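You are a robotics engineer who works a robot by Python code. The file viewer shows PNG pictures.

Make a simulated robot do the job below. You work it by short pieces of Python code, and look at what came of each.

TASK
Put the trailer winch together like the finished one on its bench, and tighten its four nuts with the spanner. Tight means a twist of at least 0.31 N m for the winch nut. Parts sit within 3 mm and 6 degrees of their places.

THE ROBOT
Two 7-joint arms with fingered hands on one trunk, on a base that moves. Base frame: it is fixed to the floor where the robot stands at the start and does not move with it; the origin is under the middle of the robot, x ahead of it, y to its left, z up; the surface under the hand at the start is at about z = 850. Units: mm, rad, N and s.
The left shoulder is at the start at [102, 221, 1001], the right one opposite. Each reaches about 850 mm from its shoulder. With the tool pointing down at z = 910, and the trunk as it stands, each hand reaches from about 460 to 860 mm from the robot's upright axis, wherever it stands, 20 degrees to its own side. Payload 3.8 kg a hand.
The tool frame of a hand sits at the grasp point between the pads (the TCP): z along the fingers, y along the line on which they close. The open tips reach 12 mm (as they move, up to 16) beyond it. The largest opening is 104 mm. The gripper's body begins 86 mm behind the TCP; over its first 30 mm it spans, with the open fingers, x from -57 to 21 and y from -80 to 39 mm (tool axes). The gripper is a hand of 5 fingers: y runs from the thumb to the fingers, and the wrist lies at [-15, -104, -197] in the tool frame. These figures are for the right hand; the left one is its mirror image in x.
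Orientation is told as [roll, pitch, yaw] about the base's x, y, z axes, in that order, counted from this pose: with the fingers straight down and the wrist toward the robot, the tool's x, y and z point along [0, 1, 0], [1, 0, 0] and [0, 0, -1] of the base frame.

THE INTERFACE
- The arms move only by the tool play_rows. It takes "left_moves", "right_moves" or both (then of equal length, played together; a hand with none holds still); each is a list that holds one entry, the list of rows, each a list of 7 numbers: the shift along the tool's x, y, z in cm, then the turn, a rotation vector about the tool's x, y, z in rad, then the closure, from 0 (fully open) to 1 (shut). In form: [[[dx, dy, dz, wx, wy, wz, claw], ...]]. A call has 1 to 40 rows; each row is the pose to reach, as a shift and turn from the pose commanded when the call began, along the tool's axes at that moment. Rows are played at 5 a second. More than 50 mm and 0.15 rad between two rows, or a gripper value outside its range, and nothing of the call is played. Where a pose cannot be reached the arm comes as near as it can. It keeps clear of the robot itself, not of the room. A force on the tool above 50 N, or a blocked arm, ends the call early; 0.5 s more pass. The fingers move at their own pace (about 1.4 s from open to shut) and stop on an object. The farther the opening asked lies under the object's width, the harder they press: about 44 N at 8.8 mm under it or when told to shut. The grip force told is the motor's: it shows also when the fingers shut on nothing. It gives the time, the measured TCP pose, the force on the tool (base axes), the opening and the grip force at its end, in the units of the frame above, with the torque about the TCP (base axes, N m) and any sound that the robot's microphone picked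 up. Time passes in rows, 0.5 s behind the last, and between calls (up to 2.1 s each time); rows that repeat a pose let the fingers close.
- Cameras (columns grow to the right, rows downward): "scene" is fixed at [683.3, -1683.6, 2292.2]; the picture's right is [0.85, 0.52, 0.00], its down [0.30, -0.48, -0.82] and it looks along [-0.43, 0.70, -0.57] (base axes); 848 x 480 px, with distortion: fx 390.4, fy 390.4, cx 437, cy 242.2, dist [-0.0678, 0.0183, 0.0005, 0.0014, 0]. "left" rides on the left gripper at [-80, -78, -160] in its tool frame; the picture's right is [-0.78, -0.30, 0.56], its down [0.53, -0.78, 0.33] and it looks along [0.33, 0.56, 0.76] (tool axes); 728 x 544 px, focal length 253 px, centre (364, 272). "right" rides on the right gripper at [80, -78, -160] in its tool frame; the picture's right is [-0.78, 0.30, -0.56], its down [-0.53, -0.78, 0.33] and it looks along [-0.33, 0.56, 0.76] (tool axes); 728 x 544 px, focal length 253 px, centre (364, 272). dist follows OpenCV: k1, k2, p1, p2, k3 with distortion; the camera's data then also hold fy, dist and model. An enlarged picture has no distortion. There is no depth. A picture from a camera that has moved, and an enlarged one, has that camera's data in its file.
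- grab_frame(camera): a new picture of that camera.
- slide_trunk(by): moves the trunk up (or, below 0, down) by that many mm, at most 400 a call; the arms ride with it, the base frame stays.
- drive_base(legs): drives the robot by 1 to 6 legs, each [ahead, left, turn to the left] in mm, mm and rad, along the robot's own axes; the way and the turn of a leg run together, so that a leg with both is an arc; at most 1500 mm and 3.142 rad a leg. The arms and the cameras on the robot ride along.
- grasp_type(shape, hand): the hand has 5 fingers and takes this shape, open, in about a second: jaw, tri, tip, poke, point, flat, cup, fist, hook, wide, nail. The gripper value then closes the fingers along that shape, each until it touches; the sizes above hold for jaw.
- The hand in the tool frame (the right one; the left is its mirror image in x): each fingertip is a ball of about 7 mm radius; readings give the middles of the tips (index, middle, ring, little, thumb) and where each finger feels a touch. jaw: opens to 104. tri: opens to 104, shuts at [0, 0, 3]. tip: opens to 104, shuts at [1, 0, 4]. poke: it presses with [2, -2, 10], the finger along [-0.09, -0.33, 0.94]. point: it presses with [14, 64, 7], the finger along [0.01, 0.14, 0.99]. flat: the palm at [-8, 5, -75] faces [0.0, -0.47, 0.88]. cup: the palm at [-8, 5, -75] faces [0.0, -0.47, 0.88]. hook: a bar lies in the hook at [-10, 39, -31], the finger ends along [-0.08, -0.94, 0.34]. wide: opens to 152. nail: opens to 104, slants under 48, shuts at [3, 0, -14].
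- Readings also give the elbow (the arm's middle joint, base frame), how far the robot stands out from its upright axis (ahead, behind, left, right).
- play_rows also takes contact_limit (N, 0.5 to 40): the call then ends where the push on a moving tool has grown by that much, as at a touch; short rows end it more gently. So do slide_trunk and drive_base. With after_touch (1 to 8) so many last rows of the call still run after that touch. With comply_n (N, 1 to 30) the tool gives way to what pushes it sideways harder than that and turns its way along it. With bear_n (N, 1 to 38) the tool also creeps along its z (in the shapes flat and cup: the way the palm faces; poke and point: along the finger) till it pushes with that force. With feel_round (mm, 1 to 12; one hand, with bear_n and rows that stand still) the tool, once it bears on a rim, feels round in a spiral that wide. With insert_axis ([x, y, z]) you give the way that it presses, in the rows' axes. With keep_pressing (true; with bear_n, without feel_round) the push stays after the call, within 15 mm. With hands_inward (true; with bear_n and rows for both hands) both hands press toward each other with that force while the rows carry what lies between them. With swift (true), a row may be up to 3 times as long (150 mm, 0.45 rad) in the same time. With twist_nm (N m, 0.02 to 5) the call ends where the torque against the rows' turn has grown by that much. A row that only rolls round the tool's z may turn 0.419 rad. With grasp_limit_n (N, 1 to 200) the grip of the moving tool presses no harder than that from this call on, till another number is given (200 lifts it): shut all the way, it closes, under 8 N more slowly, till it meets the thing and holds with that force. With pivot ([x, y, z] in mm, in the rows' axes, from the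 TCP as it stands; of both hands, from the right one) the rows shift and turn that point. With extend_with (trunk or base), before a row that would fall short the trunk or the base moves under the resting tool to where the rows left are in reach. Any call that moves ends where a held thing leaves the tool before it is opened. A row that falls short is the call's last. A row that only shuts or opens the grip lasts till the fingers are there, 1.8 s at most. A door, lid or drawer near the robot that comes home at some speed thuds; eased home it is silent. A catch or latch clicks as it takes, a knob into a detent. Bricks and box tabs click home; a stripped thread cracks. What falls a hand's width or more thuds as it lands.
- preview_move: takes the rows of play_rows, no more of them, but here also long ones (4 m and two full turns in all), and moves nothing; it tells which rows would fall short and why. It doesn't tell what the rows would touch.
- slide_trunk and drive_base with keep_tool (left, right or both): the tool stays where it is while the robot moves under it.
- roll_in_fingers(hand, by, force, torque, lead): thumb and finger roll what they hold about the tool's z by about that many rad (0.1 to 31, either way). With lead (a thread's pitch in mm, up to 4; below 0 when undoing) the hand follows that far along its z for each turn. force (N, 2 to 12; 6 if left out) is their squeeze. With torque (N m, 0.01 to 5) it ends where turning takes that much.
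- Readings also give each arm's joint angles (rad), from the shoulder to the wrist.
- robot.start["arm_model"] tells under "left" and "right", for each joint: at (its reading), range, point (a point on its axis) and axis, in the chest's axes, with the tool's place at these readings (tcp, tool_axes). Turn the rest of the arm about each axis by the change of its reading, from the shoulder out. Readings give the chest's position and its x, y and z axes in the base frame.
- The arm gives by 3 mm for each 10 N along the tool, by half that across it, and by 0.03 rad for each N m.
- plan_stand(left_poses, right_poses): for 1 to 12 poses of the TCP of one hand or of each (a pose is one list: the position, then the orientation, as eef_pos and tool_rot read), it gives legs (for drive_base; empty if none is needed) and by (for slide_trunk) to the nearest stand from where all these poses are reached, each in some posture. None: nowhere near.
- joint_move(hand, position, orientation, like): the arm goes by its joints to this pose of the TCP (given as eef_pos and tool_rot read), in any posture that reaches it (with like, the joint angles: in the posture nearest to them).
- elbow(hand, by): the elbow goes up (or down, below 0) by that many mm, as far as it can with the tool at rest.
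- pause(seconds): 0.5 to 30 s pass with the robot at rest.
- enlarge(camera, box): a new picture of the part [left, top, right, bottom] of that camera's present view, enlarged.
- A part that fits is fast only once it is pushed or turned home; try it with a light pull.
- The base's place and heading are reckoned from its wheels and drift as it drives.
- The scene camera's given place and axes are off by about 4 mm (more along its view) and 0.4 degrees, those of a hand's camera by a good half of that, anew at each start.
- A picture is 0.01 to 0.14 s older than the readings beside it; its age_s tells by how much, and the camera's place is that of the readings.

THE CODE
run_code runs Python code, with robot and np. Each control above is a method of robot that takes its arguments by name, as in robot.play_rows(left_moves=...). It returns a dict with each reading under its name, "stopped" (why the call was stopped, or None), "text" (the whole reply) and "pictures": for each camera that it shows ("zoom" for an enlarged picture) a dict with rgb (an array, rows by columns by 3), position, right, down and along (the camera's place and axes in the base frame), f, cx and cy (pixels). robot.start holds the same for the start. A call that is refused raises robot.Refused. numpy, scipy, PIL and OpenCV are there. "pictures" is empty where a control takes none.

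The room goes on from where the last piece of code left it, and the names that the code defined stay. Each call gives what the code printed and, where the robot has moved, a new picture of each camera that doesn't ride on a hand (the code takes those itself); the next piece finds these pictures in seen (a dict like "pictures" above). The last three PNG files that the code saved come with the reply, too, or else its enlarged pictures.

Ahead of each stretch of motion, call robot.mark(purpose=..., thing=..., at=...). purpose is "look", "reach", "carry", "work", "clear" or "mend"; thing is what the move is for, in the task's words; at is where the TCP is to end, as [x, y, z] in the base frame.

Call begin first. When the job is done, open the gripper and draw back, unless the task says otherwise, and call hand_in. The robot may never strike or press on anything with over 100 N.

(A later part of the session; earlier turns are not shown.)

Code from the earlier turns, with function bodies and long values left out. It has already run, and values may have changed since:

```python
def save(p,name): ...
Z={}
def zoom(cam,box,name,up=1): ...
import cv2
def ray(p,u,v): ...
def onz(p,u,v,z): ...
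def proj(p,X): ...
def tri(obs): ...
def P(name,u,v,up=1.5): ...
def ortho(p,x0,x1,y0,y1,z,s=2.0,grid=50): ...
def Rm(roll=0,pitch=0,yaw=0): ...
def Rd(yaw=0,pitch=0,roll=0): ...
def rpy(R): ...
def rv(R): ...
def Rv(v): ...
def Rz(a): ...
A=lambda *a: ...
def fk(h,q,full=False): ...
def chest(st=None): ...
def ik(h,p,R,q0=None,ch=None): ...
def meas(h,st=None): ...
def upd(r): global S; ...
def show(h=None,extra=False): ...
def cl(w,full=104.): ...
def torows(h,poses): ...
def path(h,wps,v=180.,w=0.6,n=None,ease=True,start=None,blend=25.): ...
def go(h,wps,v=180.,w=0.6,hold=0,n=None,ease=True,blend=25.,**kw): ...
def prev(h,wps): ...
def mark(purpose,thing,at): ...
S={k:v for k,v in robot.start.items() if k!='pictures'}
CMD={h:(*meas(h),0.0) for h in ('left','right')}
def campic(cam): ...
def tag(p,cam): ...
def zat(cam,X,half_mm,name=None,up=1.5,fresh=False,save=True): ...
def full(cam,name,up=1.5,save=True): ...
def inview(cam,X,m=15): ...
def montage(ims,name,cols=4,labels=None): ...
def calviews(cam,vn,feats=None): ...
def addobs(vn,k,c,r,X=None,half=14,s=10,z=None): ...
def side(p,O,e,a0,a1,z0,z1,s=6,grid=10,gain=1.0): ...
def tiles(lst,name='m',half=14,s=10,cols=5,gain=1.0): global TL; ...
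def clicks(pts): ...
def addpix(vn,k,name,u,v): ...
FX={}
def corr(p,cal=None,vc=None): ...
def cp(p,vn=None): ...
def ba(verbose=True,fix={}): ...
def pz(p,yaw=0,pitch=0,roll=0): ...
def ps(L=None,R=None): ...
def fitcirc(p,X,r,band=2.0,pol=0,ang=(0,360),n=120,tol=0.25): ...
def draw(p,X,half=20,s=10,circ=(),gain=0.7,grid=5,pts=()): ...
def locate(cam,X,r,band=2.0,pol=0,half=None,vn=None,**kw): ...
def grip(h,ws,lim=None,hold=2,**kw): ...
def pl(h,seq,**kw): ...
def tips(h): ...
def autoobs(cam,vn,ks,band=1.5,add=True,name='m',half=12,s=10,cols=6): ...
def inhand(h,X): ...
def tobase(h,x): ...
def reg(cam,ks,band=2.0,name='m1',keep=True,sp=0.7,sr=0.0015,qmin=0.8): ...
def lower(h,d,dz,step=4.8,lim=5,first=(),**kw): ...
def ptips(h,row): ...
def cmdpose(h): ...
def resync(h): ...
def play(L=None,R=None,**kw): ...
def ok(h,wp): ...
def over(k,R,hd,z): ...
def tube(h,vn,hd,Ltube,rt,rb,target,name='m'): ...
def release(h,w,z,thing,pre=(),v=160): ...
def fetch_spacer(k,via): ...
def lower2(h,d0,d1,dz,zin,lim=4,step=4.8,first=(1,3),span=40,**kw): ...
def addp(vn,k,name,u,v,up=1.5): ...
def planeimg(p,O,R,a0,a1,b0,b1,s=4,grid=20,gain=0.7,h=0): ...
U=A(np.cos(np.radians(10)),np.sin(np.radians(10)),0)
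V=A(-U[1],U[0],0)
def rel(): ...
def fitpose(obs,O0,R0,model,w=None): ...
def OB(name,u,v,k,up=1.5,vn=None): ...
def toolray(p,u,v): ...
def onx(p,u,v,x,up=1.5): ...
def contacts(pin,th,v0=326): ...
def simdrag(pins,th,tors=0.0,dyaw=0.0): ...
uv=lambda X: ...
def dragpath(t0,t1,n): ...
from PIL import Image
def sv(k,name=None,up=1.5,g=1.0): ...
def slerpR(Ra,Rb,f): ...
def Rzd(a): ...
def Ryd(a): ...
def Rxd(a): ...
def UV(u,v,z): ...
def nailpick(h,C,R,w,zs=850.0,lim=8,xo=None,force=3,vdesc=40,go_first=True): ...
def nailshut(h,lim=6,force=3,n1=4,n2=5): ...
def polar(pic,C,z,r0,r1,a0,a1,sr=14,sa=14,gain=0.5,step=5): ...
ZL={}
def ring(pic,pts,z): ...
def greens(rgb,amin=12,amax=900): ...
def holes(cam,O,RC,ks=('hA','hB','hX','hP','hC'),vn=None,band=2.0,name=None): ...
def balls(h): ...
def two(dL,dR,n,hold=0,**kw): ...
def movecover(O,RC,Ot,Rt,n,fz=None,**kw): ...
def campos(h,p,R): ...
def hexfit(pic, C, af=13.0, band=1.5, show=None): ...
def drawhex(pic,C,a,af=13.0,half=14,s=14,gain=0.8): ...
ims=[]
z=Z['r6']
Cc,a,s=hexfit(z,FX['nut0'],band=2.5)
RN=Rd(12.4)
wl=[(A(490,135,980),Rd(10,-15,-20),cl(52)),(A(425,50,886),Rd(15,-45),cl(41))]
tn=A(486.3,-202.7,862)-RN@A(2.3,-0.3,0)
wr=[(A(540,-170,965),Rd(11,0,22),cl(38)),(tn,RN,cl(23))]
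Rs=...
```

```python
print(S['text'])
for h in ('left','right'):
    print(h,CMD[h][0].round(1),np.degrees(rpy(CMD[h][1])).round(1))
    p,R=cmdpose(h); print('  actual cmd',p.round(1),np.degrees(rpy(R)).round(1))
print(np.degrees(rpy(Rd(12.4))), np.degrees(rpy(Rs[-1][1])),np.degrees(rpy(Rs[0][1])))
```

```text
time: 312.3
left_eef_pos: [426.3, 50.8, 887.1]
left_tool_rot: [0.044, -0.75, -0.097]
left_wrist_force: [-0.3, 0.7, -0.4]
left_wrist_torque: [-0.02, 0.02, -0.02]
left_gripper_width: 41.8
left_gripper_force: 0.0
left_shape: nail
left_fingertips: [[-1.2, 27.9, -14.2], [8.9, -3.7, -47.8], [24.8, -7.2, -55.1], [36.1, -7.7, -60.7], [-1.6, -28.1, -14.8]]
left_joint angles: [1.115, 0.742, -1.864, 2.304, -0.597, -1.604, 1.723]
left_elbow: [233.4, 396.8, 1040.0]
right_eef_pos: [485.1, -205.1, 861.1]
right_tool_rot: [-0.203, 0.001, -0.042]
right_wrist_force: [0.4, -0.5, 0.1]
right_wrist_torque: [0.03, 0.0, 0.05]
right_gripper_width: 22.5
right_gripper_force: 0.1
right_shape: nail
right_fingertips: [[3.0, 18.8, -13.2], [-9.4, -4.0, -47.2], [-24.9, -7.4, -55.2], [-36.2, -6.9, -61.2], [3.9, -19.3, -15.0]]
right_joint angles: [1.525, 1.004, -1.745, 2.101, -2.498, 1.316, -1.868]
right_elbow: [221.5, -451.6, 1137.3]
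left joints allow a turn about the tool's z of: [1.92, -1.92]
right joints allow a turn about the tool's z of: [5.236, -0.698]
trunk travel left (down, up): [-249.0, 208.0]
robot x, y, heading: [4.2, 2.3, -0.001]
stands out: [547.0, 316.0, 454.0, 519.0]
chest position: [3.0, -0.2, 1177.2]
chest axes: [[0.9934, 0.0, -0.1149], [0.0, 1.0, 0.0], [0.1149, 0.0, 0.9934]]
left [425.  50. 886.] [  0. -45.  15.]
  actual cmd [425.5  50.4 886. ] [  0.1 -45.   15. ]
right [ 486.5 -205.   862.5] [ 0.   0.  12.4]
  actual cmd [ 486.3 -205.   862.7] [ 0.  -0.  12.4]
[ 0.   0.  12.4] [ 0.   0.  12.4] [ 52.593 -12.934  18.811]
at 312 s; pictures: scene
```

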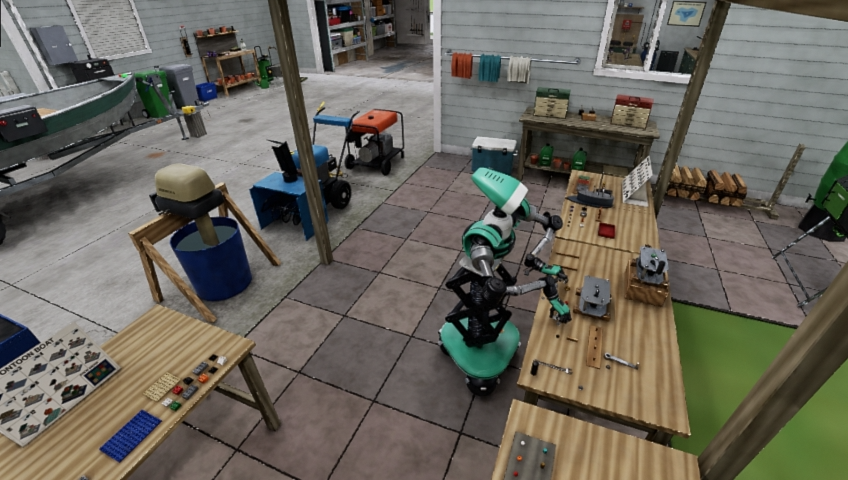

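```python
RB=np.array([[0,1,0],[1,0,0],[0,0,-1]],float)
for h in ('left','right'): print(h,np.degrees(rpy(CMD[h][1])).round(1),np.degrees(rpy(meas(h)[1])).round(1))
import types
used=set()
def walk(c):
    used.update(c.co_names)
    for k in c.co_consts:
        if isinstance(k,types.CodeType): walk(k)
G=globals()
for n,f in list(G.items()):
    if isinstance(f,types.FunctionType) and f.__globals__ is G: walk(f.__code__)
print(sorted(n for n in used if n in G and not isinstance(G[n],(types.FunctionType,types.ModuleType,type))))
print(sorted(n for n,f in G.items() if isinstance(f,types.FunctionType)))
zd=cp(zat('left',UV(595,-60,860),24,'d')); sv('d',g=0.4); print(zd['position'].round(1),uv(zd['position']).round(1))
zat('left',UV(570,-88,862),90,'e'); sv('e',g=0.45)
```

```text
left [  2.5 -43.1  -5.8] [  2.5 -43.   -5.6]
right [-12.    0.   -2.6] [-11.6   0.1  -2.4]
['AM', 'CAL', 'CAMN', 'CMD', 'COML', 'CVM', 'F0', 'FX', 'HR', 'LOG', 'NV', 'O', 'OBS', 'OUT', 'PARTS', 'PINL', 'RAD', 'RB', 'RC', 'S', 'T', 'TL', 'U', 'V', 'VC', 'VIEW', 'Z', 'a0', 'a1', 'c_', 'p', 'r2', 'r_', 'robot', 'roll', 'used', 'x']
['A', 'OB', 'P', 'Rd', 'Rm', 'Rv', 'Rxd', 'Ryd', 'Rz', 'Rzd', 'UV', '_play0', 'addobs', 'addp', 'addpix', 'autoobs', 'ba', 'balls', 'calviews', 'campic', 'campos', 'chest', 'cl', 'clicks', 'cmdpose', 'contacts', 'corr', 'cp', 'dragpath', 'draw', 'drawhex', 'f', 'fetch_spacer', 'fitcirc', 'fitpose', 'fk', 'full', 'go', 'greens', 'grip', 'hexfit', 'holes', 'ik', 'inhand', 'inview', 'least_squares', 'locate', 'lower', 'lower2', 'mark', 'meas', 'minimize_scalar', 'montage', 'movecover', 'nailpick', 'nailshut', 'ok', 'onx', 'onz', 'ortho', 'over', 'path', 'pl', 'planeimg', 'play', 'polar', 'prev', 'proj', 'ps', 'ptips', 'pz', 'ray', 'reg', 'rel', 'release', 'resync', 'ring', 'rpy',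 'rv', 'save', 'show', 'side', 'simdrag', 'slerpR', 'sv', 'tag', 'tiles', 'tips', 'tobase', 'toolray', 'torows', 'tri', 'tube', 'two', 'upd', 'uv', 'walk', 'zat', 'zoom']
[254.7 -17.5 948.7] [247.8 -61.4]
at 312 s; pictures: d.png, e.png
```

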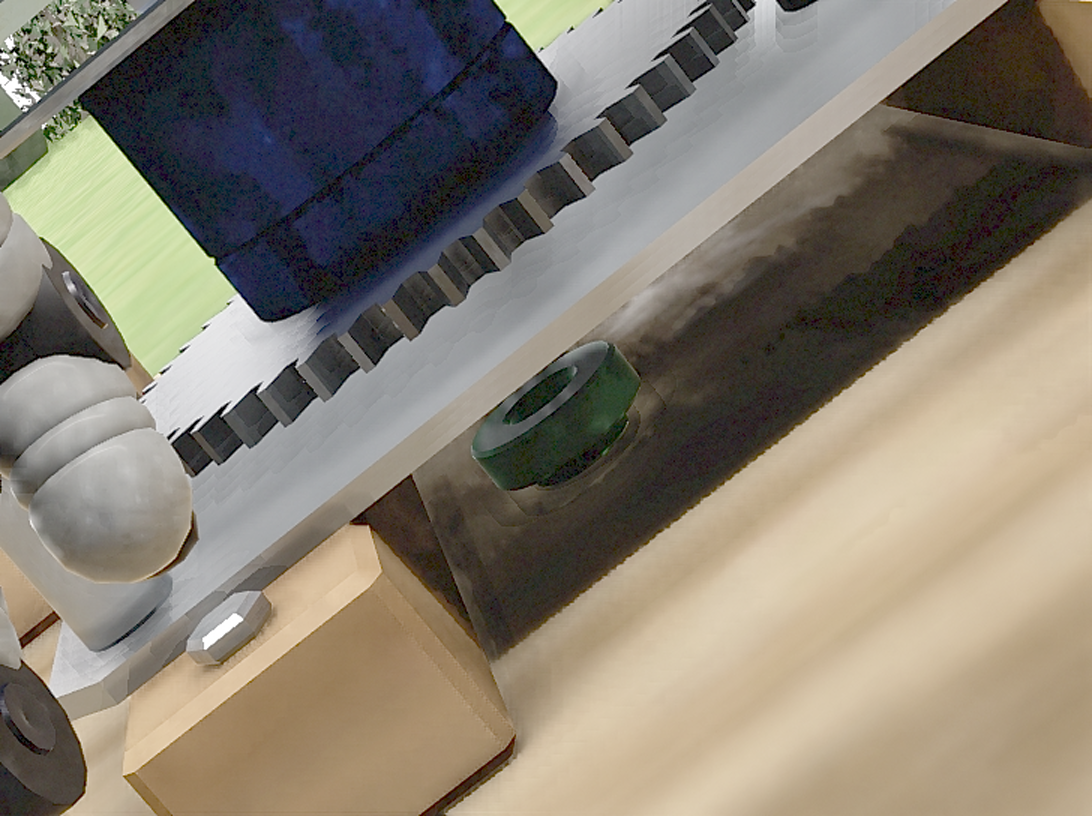

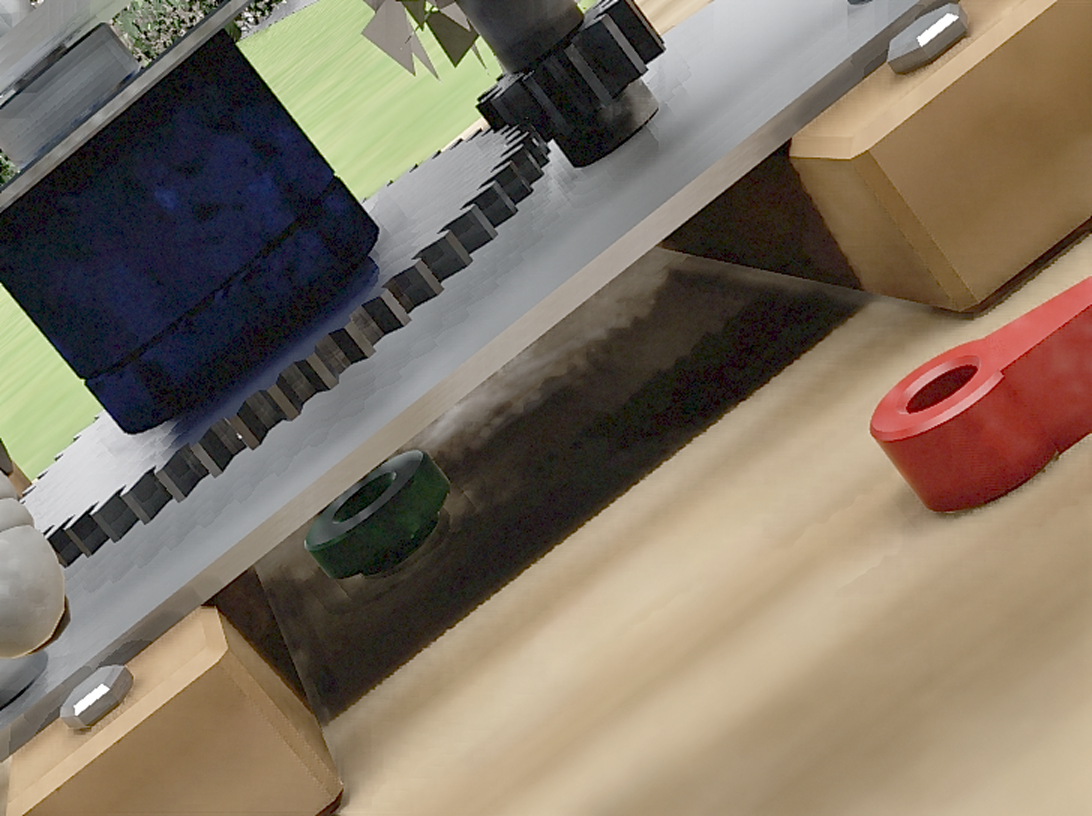

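```python
def px(u,v): return (u+.5)/1.5-.5,(v+.5)/1.5-.5
for z in (862,863,864,865):
    X=onz(zd,*px(541,396),z); a=onz(zd,*px(473,458),z-1); b=onz(zd,*px(618,347),z-1)
    print(z,uv(X).round(1),'width',round(abs(uv(a)[1]-uv(b)[1]),1))
ze=cp(Z['e'])
for nm,pic,(u,v),z in (('bush foot front',zd,(590,466),852.5),('L runner inner foot front',zd,(515,737),852.5),('L runner inner foot deep',zd,(413,476),852.5),('R runner inner foot front',ze,(952,311),852.5),('R runner inner foot deep',ze,(661,247),852.5),('pawl foot',ze,(975,507),852.5)):
    print(nm,uv(onz(pic,*px(u,v),z)).round(1))
# side view in the plane of the base plate's near edge
im=side(ze,UV(529.3,0,0),-V,0,180,845,915,s=6,gain=0.45); Image.fromarray(im).save('m1.png')
im=side(zd,UV(605,0,0),-V,25,85,845,875,s=16,grid=5,gain=0.4); Image.fromarray(im).save('m2.png')
```

```text
862 [597.9 -60.2] width 28.6
863 [593.9 -60.2] width 28.3
864 [589.9 -60.2] width 28.0
865 [585.8 -60.2] width 27.7
bush foot front [582.5 -59.4]
L runner inner foot front [509.4 -32.1]
L runner inner foot deep [649.  -32.9]
R runner inner foot front [ 512.  -138.8]
R runner inner foot deep [ 646.9 -139.1]
pawl foot [ 457.9 -112.6]
at 312 s; pictures: m1.png, m2.png
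```

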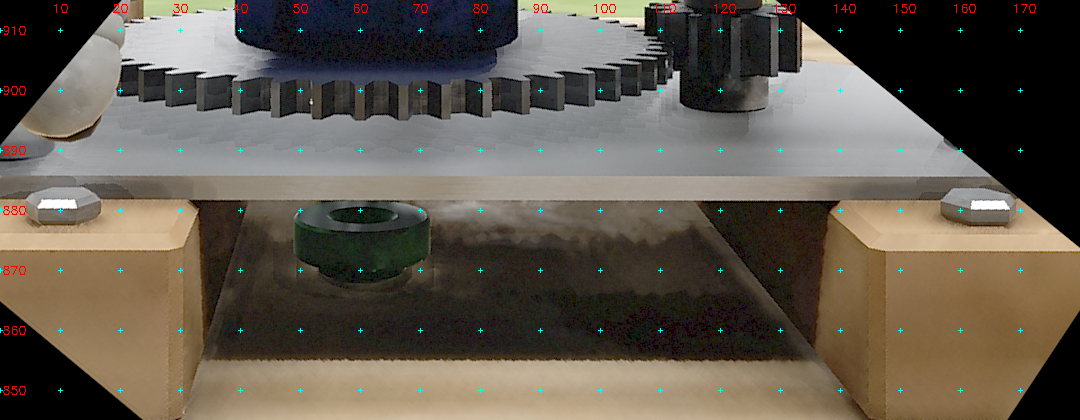

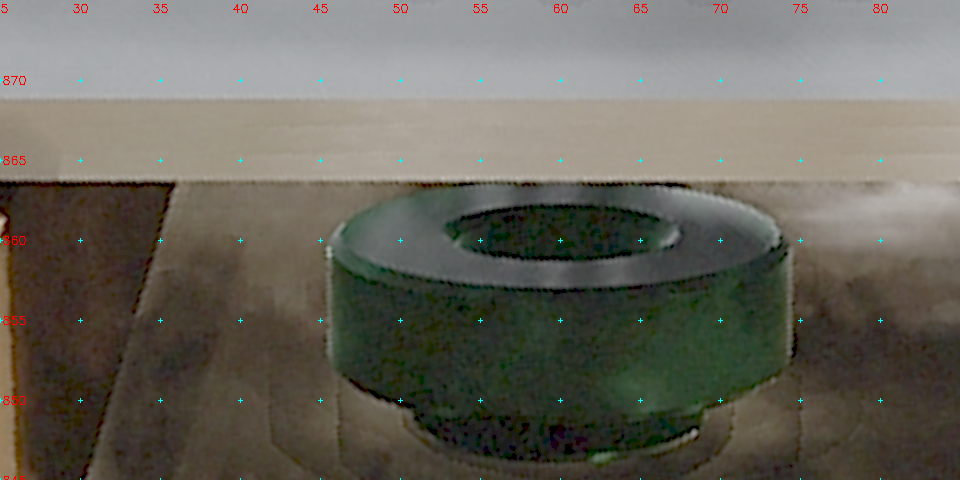

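```python
Ruv=np.column_stack([U,V,A(0,0,1)])
im=planeimg(ZL['span'],A(0,0,857),Ruv,355,565,-600,-525,s=6,grid=10,gain=0.8); 
im2=planeimg(ZL['crank'],A(0,0,866),Ruv,655,865,-480,-395,s=6,grid=10,gain=0.8)
Image.fromarray(np.vstack([im,im2])).save('m1.png')
Z['t']=ZL['span']; sv('t',g=0.7)
zat('scene',A(550,-475,855),60,'b')
```

```text
at 312 s; pictures: m1.png, t.png, b.png
```

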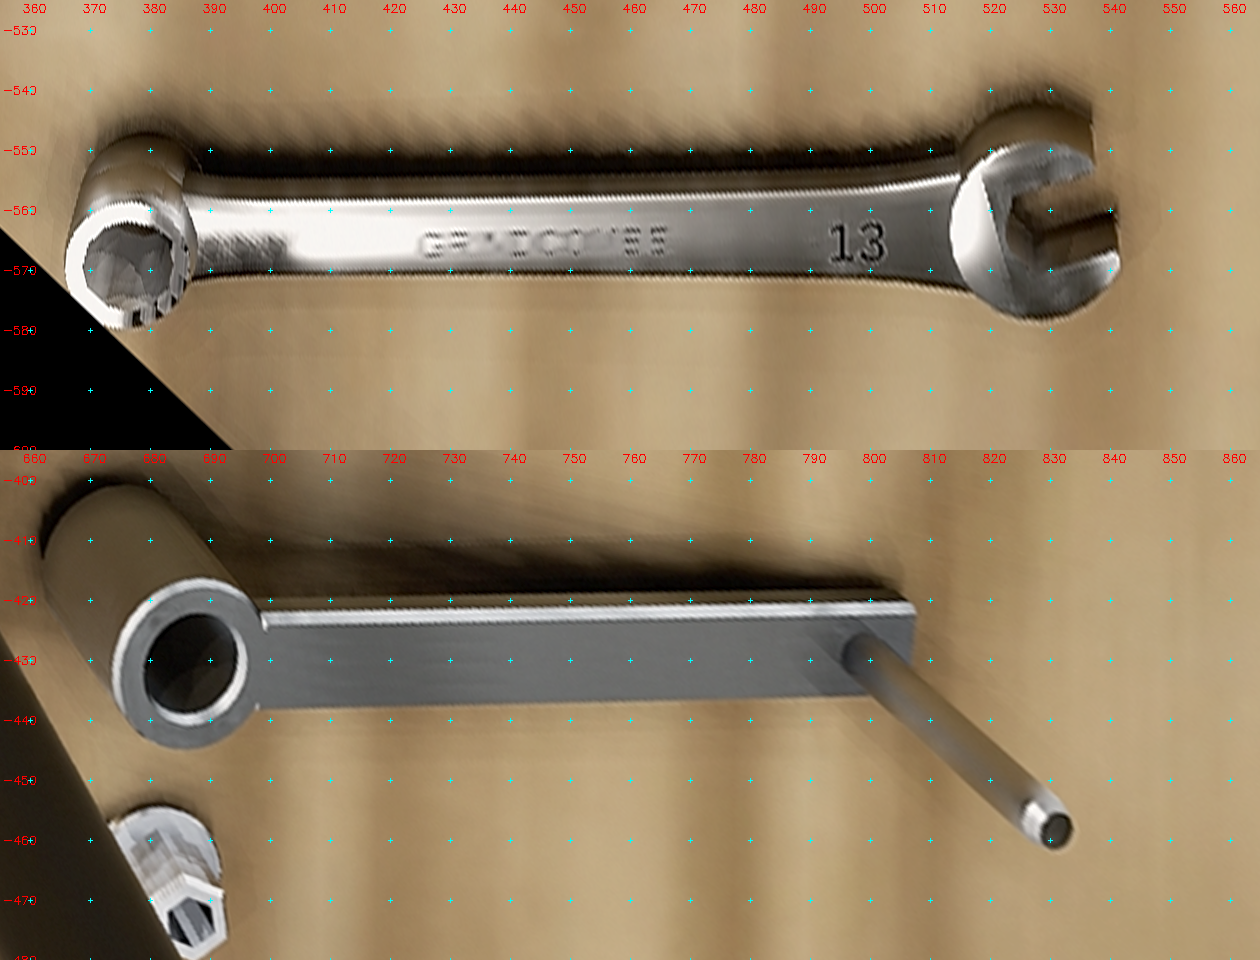

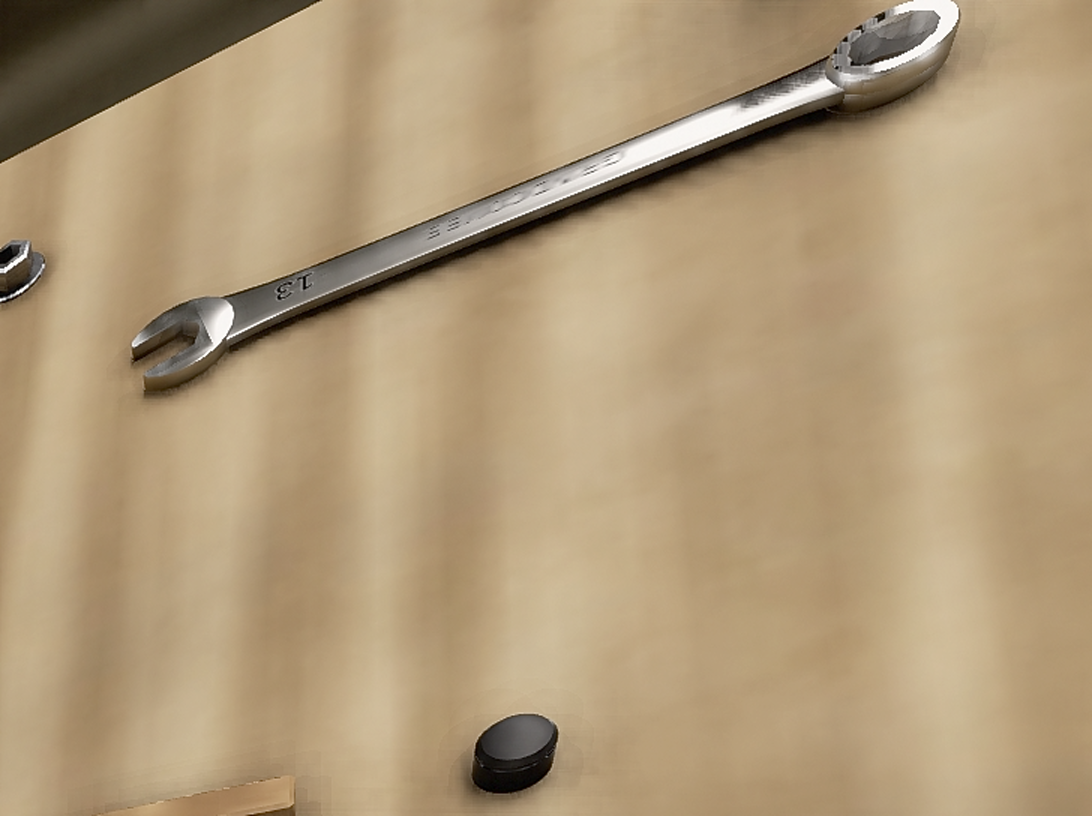

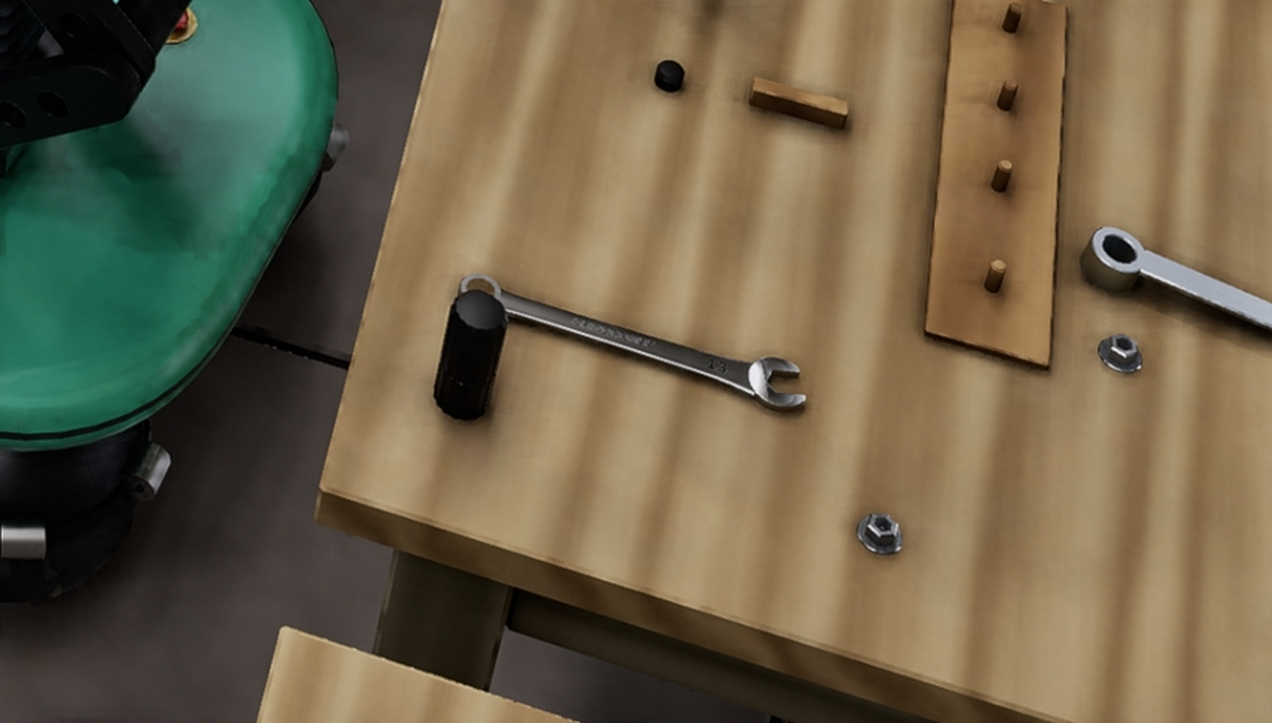

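```python
Rbr=Rd(-15,0,-12); RN=Rd(12.4)
def tcp_for(C,R,hd,z): 
    q=A(C[0],C[1],0)-R@np.array(hd,float); q[2]=z; return q
tb=tcp_for(FX['brass'],Rbr,(-2.0,-0.2,-12),853)
tn=tcp_for(A(486.3,-202.7,0),RN,(3.2,-0.3,-12),848.5)
wl=[(tb+A(-4,-4,26),slerpR(CMD['left'][1],Rbr,0.8),cl(41)),(tb,Rbr,cl(41))]
wr=[(tn+A(0,0,10),RN,cl(23)),(tn,RN,cl(23))]
mark('reach','brass bush',tb-A(0,0,10))
if ok('left',wl) and ok('right',wr):
    Ls=list(path('left',wl,n=11,blend=10)); Rs=list(path('right',wr,n=11,blend=5))
    play(L=Ls+[Ls[-1]],R=Rs+[Rs[-1]]); show(); tips('left'); tips('right')
za=cp(zat('left',FX['brass'],30,'a')); C,rr,q=fitcirc(za,FX['brass'],14.8,1.5); print(C.round(2),round(rr,2),q,inhand('left',C-A(0,0,2.5)).round(1))
zb=cp(zat('right',FX['nut1'],20,'c')); Cn,a,s=hexfit(zb,A(486.3,-202.7,862.5)); print(Cn.round(2),round(a,1),inhand('right',Cn-A(0,0,2.5)).round(1))
Image.fromarray(drawhex(zb,Cn,a)).save('m1.png')
```

```text
left pos [450.3, 78.3, 855.4] rpy [-12.   -0.9 -15.2] F [-7.1, -1.2, 4.8] T [0.02, -0.4, -0.04] w 40.4 gf 0.1 q [1.414, 0.984, -1.691, 2.145, 0.709, -0.873, 1.257]
right pos [487.8, -205.7, 849.1] rpy [-0.2  0.  12.2] F [-0.4, 0.1, 0.0] T [0.03, -0.01, -0.02] w 23.0 gf 0.0 q [1.485, 1.169, -1.74, 2.068, -2.37, 0.869, -2.147]
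   | left_touch: [[2.1, 51.8, -23.4], -, -, -, -]
   | left joints allow a turn about the tool's z of: [0.524, -2.094]
   | right joints allow a turn about the tool's z of: [5.585, -0.349]
left tips [[-0.9, 26.5, -13.7], [8.9, -3.7, -47.8], [24.8, -7.2, -55.1], [36.1, -7.7, -60.7], [-1.6, -28.1, -14.8]]
right tips [[2.6, 19.2, -13.2], [-9.4, -4.0, -47.2], [-24.9, -7.4, -55.2], [-37.1, -8.6, -62.6], [3.9, -19.3, -15.0]]
[450.42  79.81 861.25] 15.38 0.8833333333333333 [ 0.8 -0.2 -3.6]
[ 487.04 -203.88  862.5 ] 11.2 [  1.9  -0.4 -10.9]
at 316 s; pictures: scene, a.png, c.png, m1.png
```

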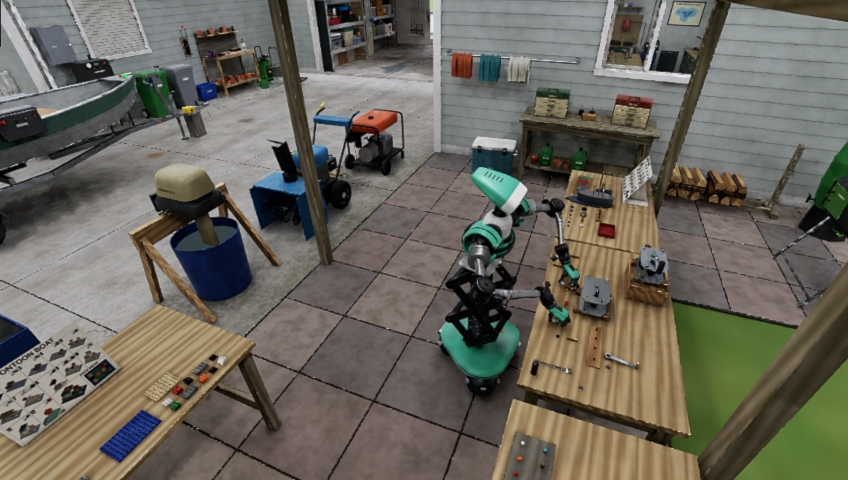

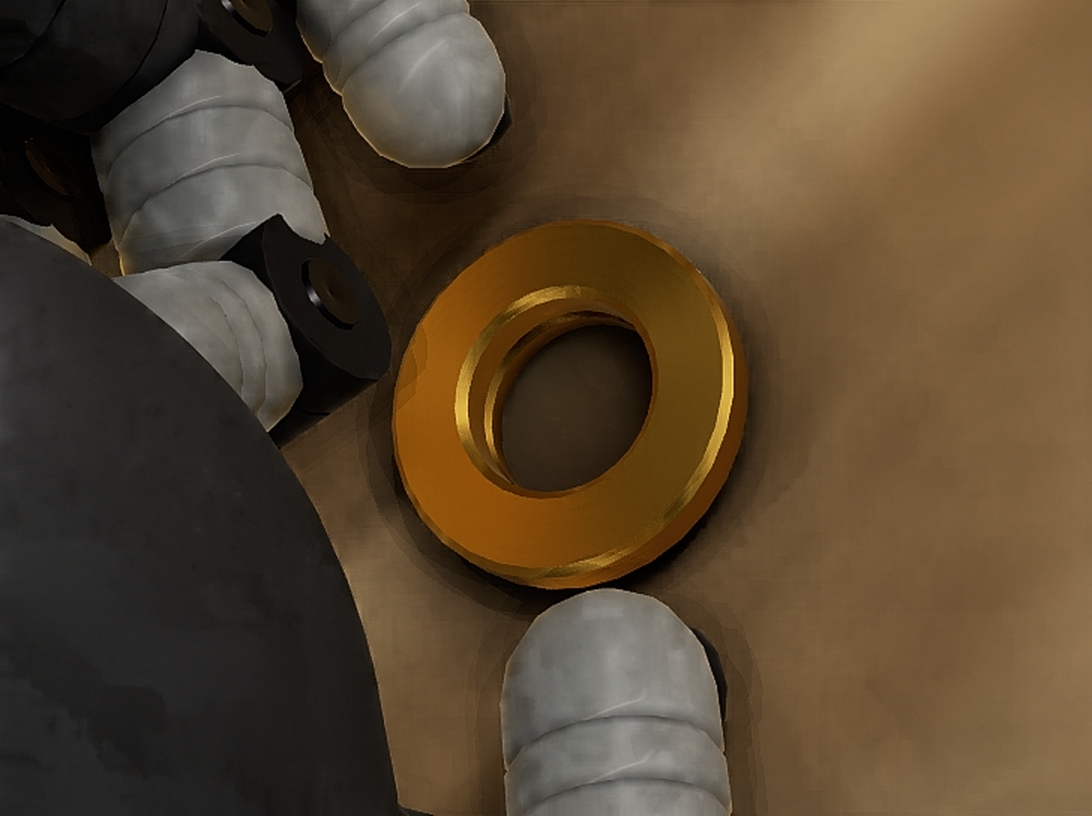

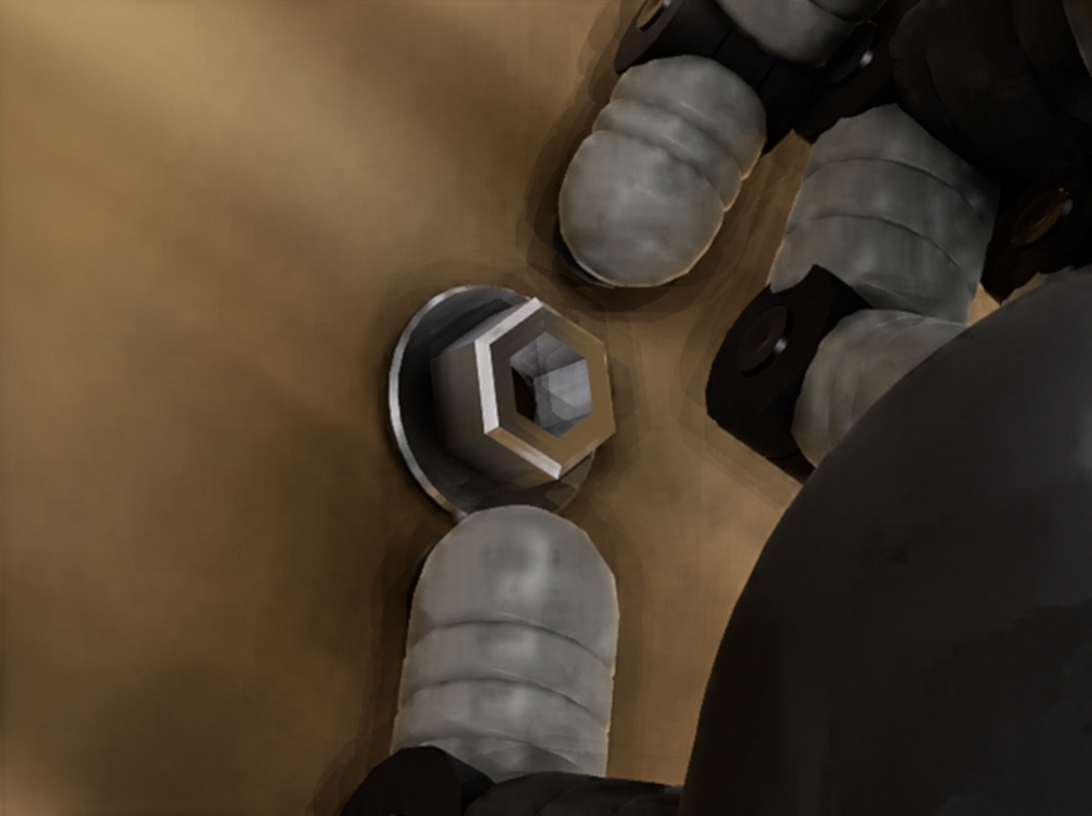

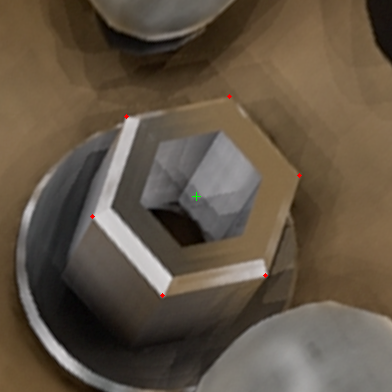

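```python
Rbr=Rd(35,0,-12)
tb=tcp_for(FX['brass'],Rbr,(-2.0,-0.2,-12),847)
p,R,c=CMD['left']
wl=[(p+A(-2,0,14),R,c),(tb+A(0,0,21),slerpR(R,Rbr,0.85),c),(tb,Rbr,c)]
pR,RR_,cR=CMD['right']
tn=pR+RR_@A(-1.3,-0.2,0); tn[2]=844.3
mark('mend','brass bush',tb)
if ok('left',wl):
    Ls=list(path('left',wl,n=14,blend=6)); Rs=list(path('right',[(tn,Rd(11.5),cR)],n=5)); Rs=Rs+[Rs[-1]]*9
    print([(round(a[2]),round(np.degrees(rpy(b))[2])) for a,b,c in Ls])
    play(L=Ls+[Ls[-1]],R=Rs+[Rs[-1]]); show(); tips('left'); tips('right')
za=cp(zat('left',FX['brass'],30,'a')); C,rr,q=fitcirc(za,FX['brass'],14.8,1.5); print(C.round(2),round(rr,2),q,inhand('left',C-A(0,0,2.5)).round(1))
zb=cp(zat('right',FX['nut1'],20,'c')); Cn,a,s=hexfit(zb,A(486.3,-202.7,862.5)); print(Cn.round(2),round(a,1),inhand('right',Cn-A(0,0,2.5)).round(1))
```

```text
[(857, -15), (866, -15), (867, -11), (867, -6), (867, -1), (867, 4), (868, 9), (868, 14), (868, 19), (868, 24), (865, 28), (855, 32), (849, 34), (847, 35)]
left pos [450.5, 80.9, 846.4] rpy [-12.   0.  35.] F [-0.5, -0.1, 0.0] T [-0.03, -0.02, -0.01] w 42.0 gf 0.1 q [1.304, 0.693, -1.625, 2.117, 0.508, -1.632, 2.145]
right pos [487.0, -207.3, 845.6] rpy [-0.2 -0.1 11.7] F [-0.2, -0.1, 0.8] T [-0.02, -0.03, -0.03] w 23.0 gf 0.0 q [1.477, 1.169, -1.742, 2.065, -2.384, 0.867, -2.133]
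   | left joints allow a turn about the tool's z of: [1.745, -1.047]
   | right joints allow a turn about the tool's z of: [5.585, -0.349]
left tips [[-0.2, 27.8, -13.4], [8.9, -3.7, -47.8], [24.8, -7.2, -55.1], [36.1, -7.7, -60.7], [-1.6, -28.1, -14.8]]
right tips [[2.6, 19.2, -13.2], [-9.4, -4.0, -47.2], [-24.9, -7.4, -55.2], [-37.1, -8.6, -62.6], [3.9, -19.3, -15.0]]
[450.89  79.92 861.25] 15.45 0.8916666666666667 [ -3.6  -0.2 -11.9]
[ 486.85 -203.49  862.5 ] 11.5 [  3.7   0.6 -14.4]
at 319 s; pictures: scene, a.png, c.png
```

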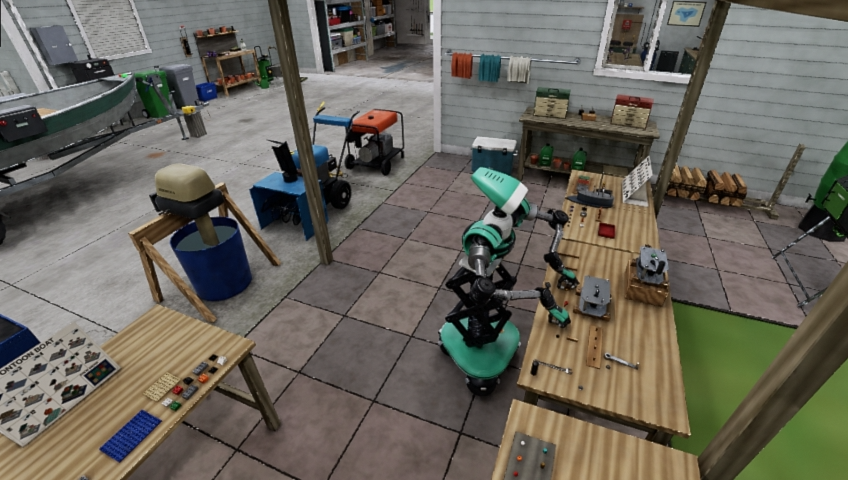

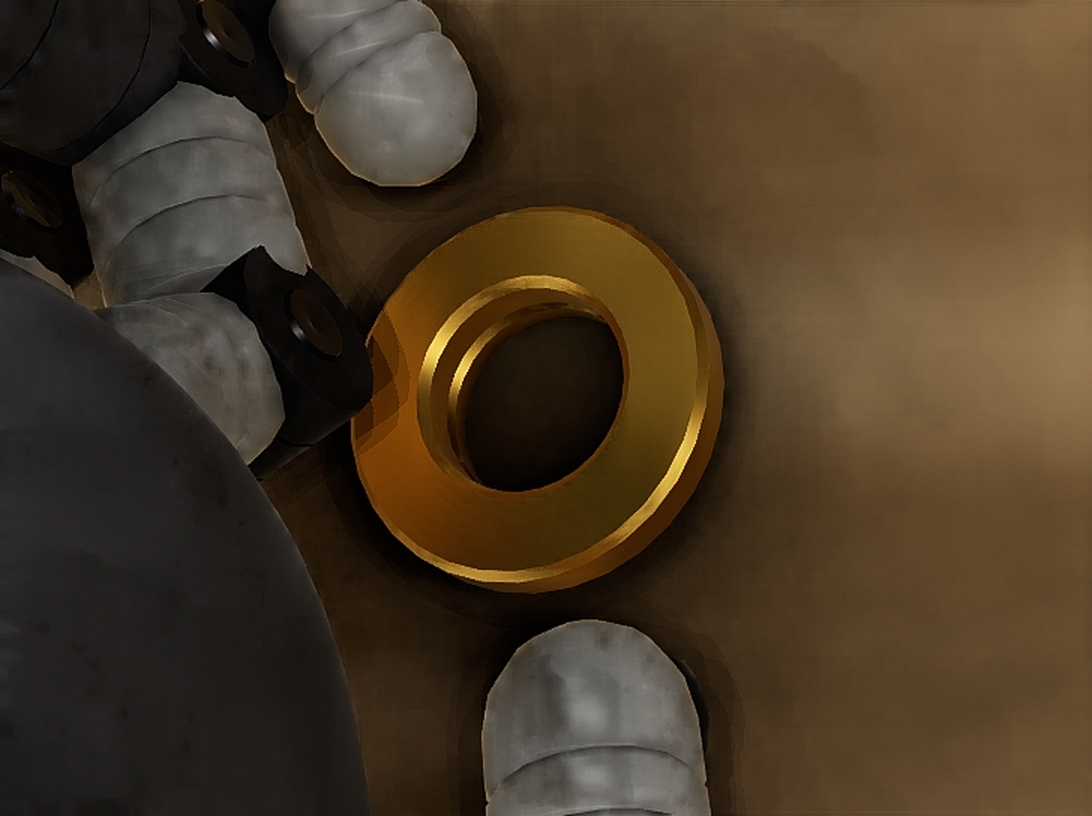

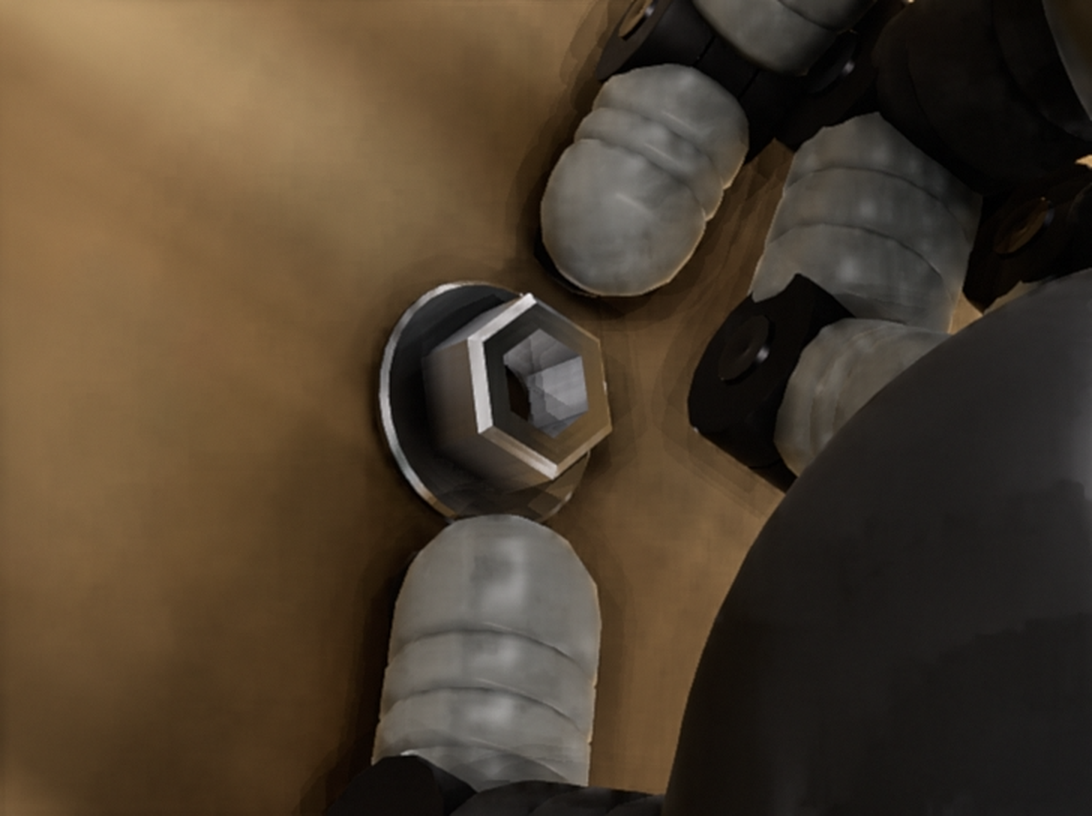

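```python
pL,RL_,cL=CMD['left']; pR,RR_,cR=CMD['right']
pL2=pL+RL_@A(-0.8,0,2.6); pR2=pR+A(0,0,-1.4)+RR_@A(0.3,0.3,0)
mark('reach','brass bush',pL2)
play(L=[(pL2,RL_,cL),(pL2,RL_,cl(36)),(pL2,RL_,cl(36))],R=[(pR2,RR_,cR),(pR2,RR_,cl(19)),(pR2,RR_,cl(19))],contact_limit=6)
pL2=CMD['left'][0]; pR2=CMD['right'][0]
play(L=[(pL2,RL_,1.0)]*4,R=[(pR2,RR_,1.0)]*4,grasp_limit_n=7); show(); tips('left'); tips('right')
if 22<S['left_gripper_width']<33 and 6<S['right_gripper_width']<16:
    ks=(2,6,13,21)
    play(L=[(pL2+A(0,0,k),RL_,1.0) for k in ks],R=[(pR2+A(0,0,k),RR_,1.0) for k in ks]); show(); tips('left'); tips('right')
zat('left',tobase('left',(-2,0,-12)),30,'a'); zat('right',tobase('right',(3,0,-12)),20,'c'); zat('scene',A(470,-60,880),60,'b')
```

```text
left pos [451.9, 78.5, 844.8] rpy [-12.1   0.1  35. ] F [-0.4, 0.4, 1.3] T [-0.01, 0.06, -0.05] w 23.7 gf 6.8 q [1.302, 0.688, -1.625, 2.11, 0.506, -1.63, 2.145]
right pos [488.1, -206.6, 842.7] rpy [-0.2 -0.1 11.7] F [0.2, 0.0, 1.9] T [0.0, -0.01, -0.01] w 14.3 gf 7.5 q [1.475, 1.168, -1.742, 2.065, -2.389, 0.867, -2.128]
   | left_mean force: [-0.04, 0.09, 0.96]
   | left_touch: [[-2.5, 13.6, -13.0], -, -, -, [-2.7, -15.9, -11.0]]
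   | right_mean force: [0.13, -0.33, 1.41]
   | right_touch: [[3.6, 10.2, -7.3], -, -, -, [2.7, -11.7, -6.9]]
   | left joints allow a turn about the tool's z of: [1.745, -1.047]
   | right joints allow a turn about the tool's z of: [5.585, -0.349]
left tips [[-1.8, 19.5, -12.9], [8.8, -2.4, -57.5], [24.8, -6.3, -64.2], [36.3, -7.4, -69.2], [-2.3, -20.7, -15.2]]
right tips [[2.8, 13.3, -12.4], [-8.8, -3.0, -58.6], [-25.4, -5.9, -65.4], [-36.3, -6.0, -69.9], [2.2, -16.5, -14.3]]
left pos [452.2, 78.9, 864.6] rpy [-12.   0.  35.] F [-0.1, -0.5, -0.5] T [0.01, 0.02, 0.0] w 23.6 gf 7.0 q [1.323, 0.696, -1.59, 2.136, 0.545, -1.663, 2.124]
right pos [486.7, -206.2, 865.0] rpy [-0.2 -0.1 11.7] F [0.6, 0.6, 0.8] T [-0.03, 0.01, 0.0] w 14.0 gf 7.0 q [1.508, 1.189, -1.717, 2.094, -2.332, 0.902, -2.162]
   | left_touch: [[-2.6, 13.9, -13.2], -, -, -, [-2.9, -16.0, -9.9]]
   | right_touch: [[4.4, 10.3, -6.7], -, -, -, [2.8, -11.4, -7.3]]
   | left joints allow a turn about the tool's z of: [1.571, -1.047]
   | right joints allow a turn about the tool's z of: [5.585, -0.349]
left tips [[-1.8, 19.5, -12.9], [9.3, -2.7, -58.1], [24.7, -3.8, -65.8], [36.7, -6.2, -70.7], [-2.3, -20.7, -15.2]]
right tips [[2.8, 13.3, -12.4], [-8.8, -3.0, -58.6], [-25.1, -3.6, -66.0], [-36.9, -5.0, -70.4], [2.2, -16.5, -14.3]]
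at 324 s; pictures: scene, a.png, c.png, b.png
```

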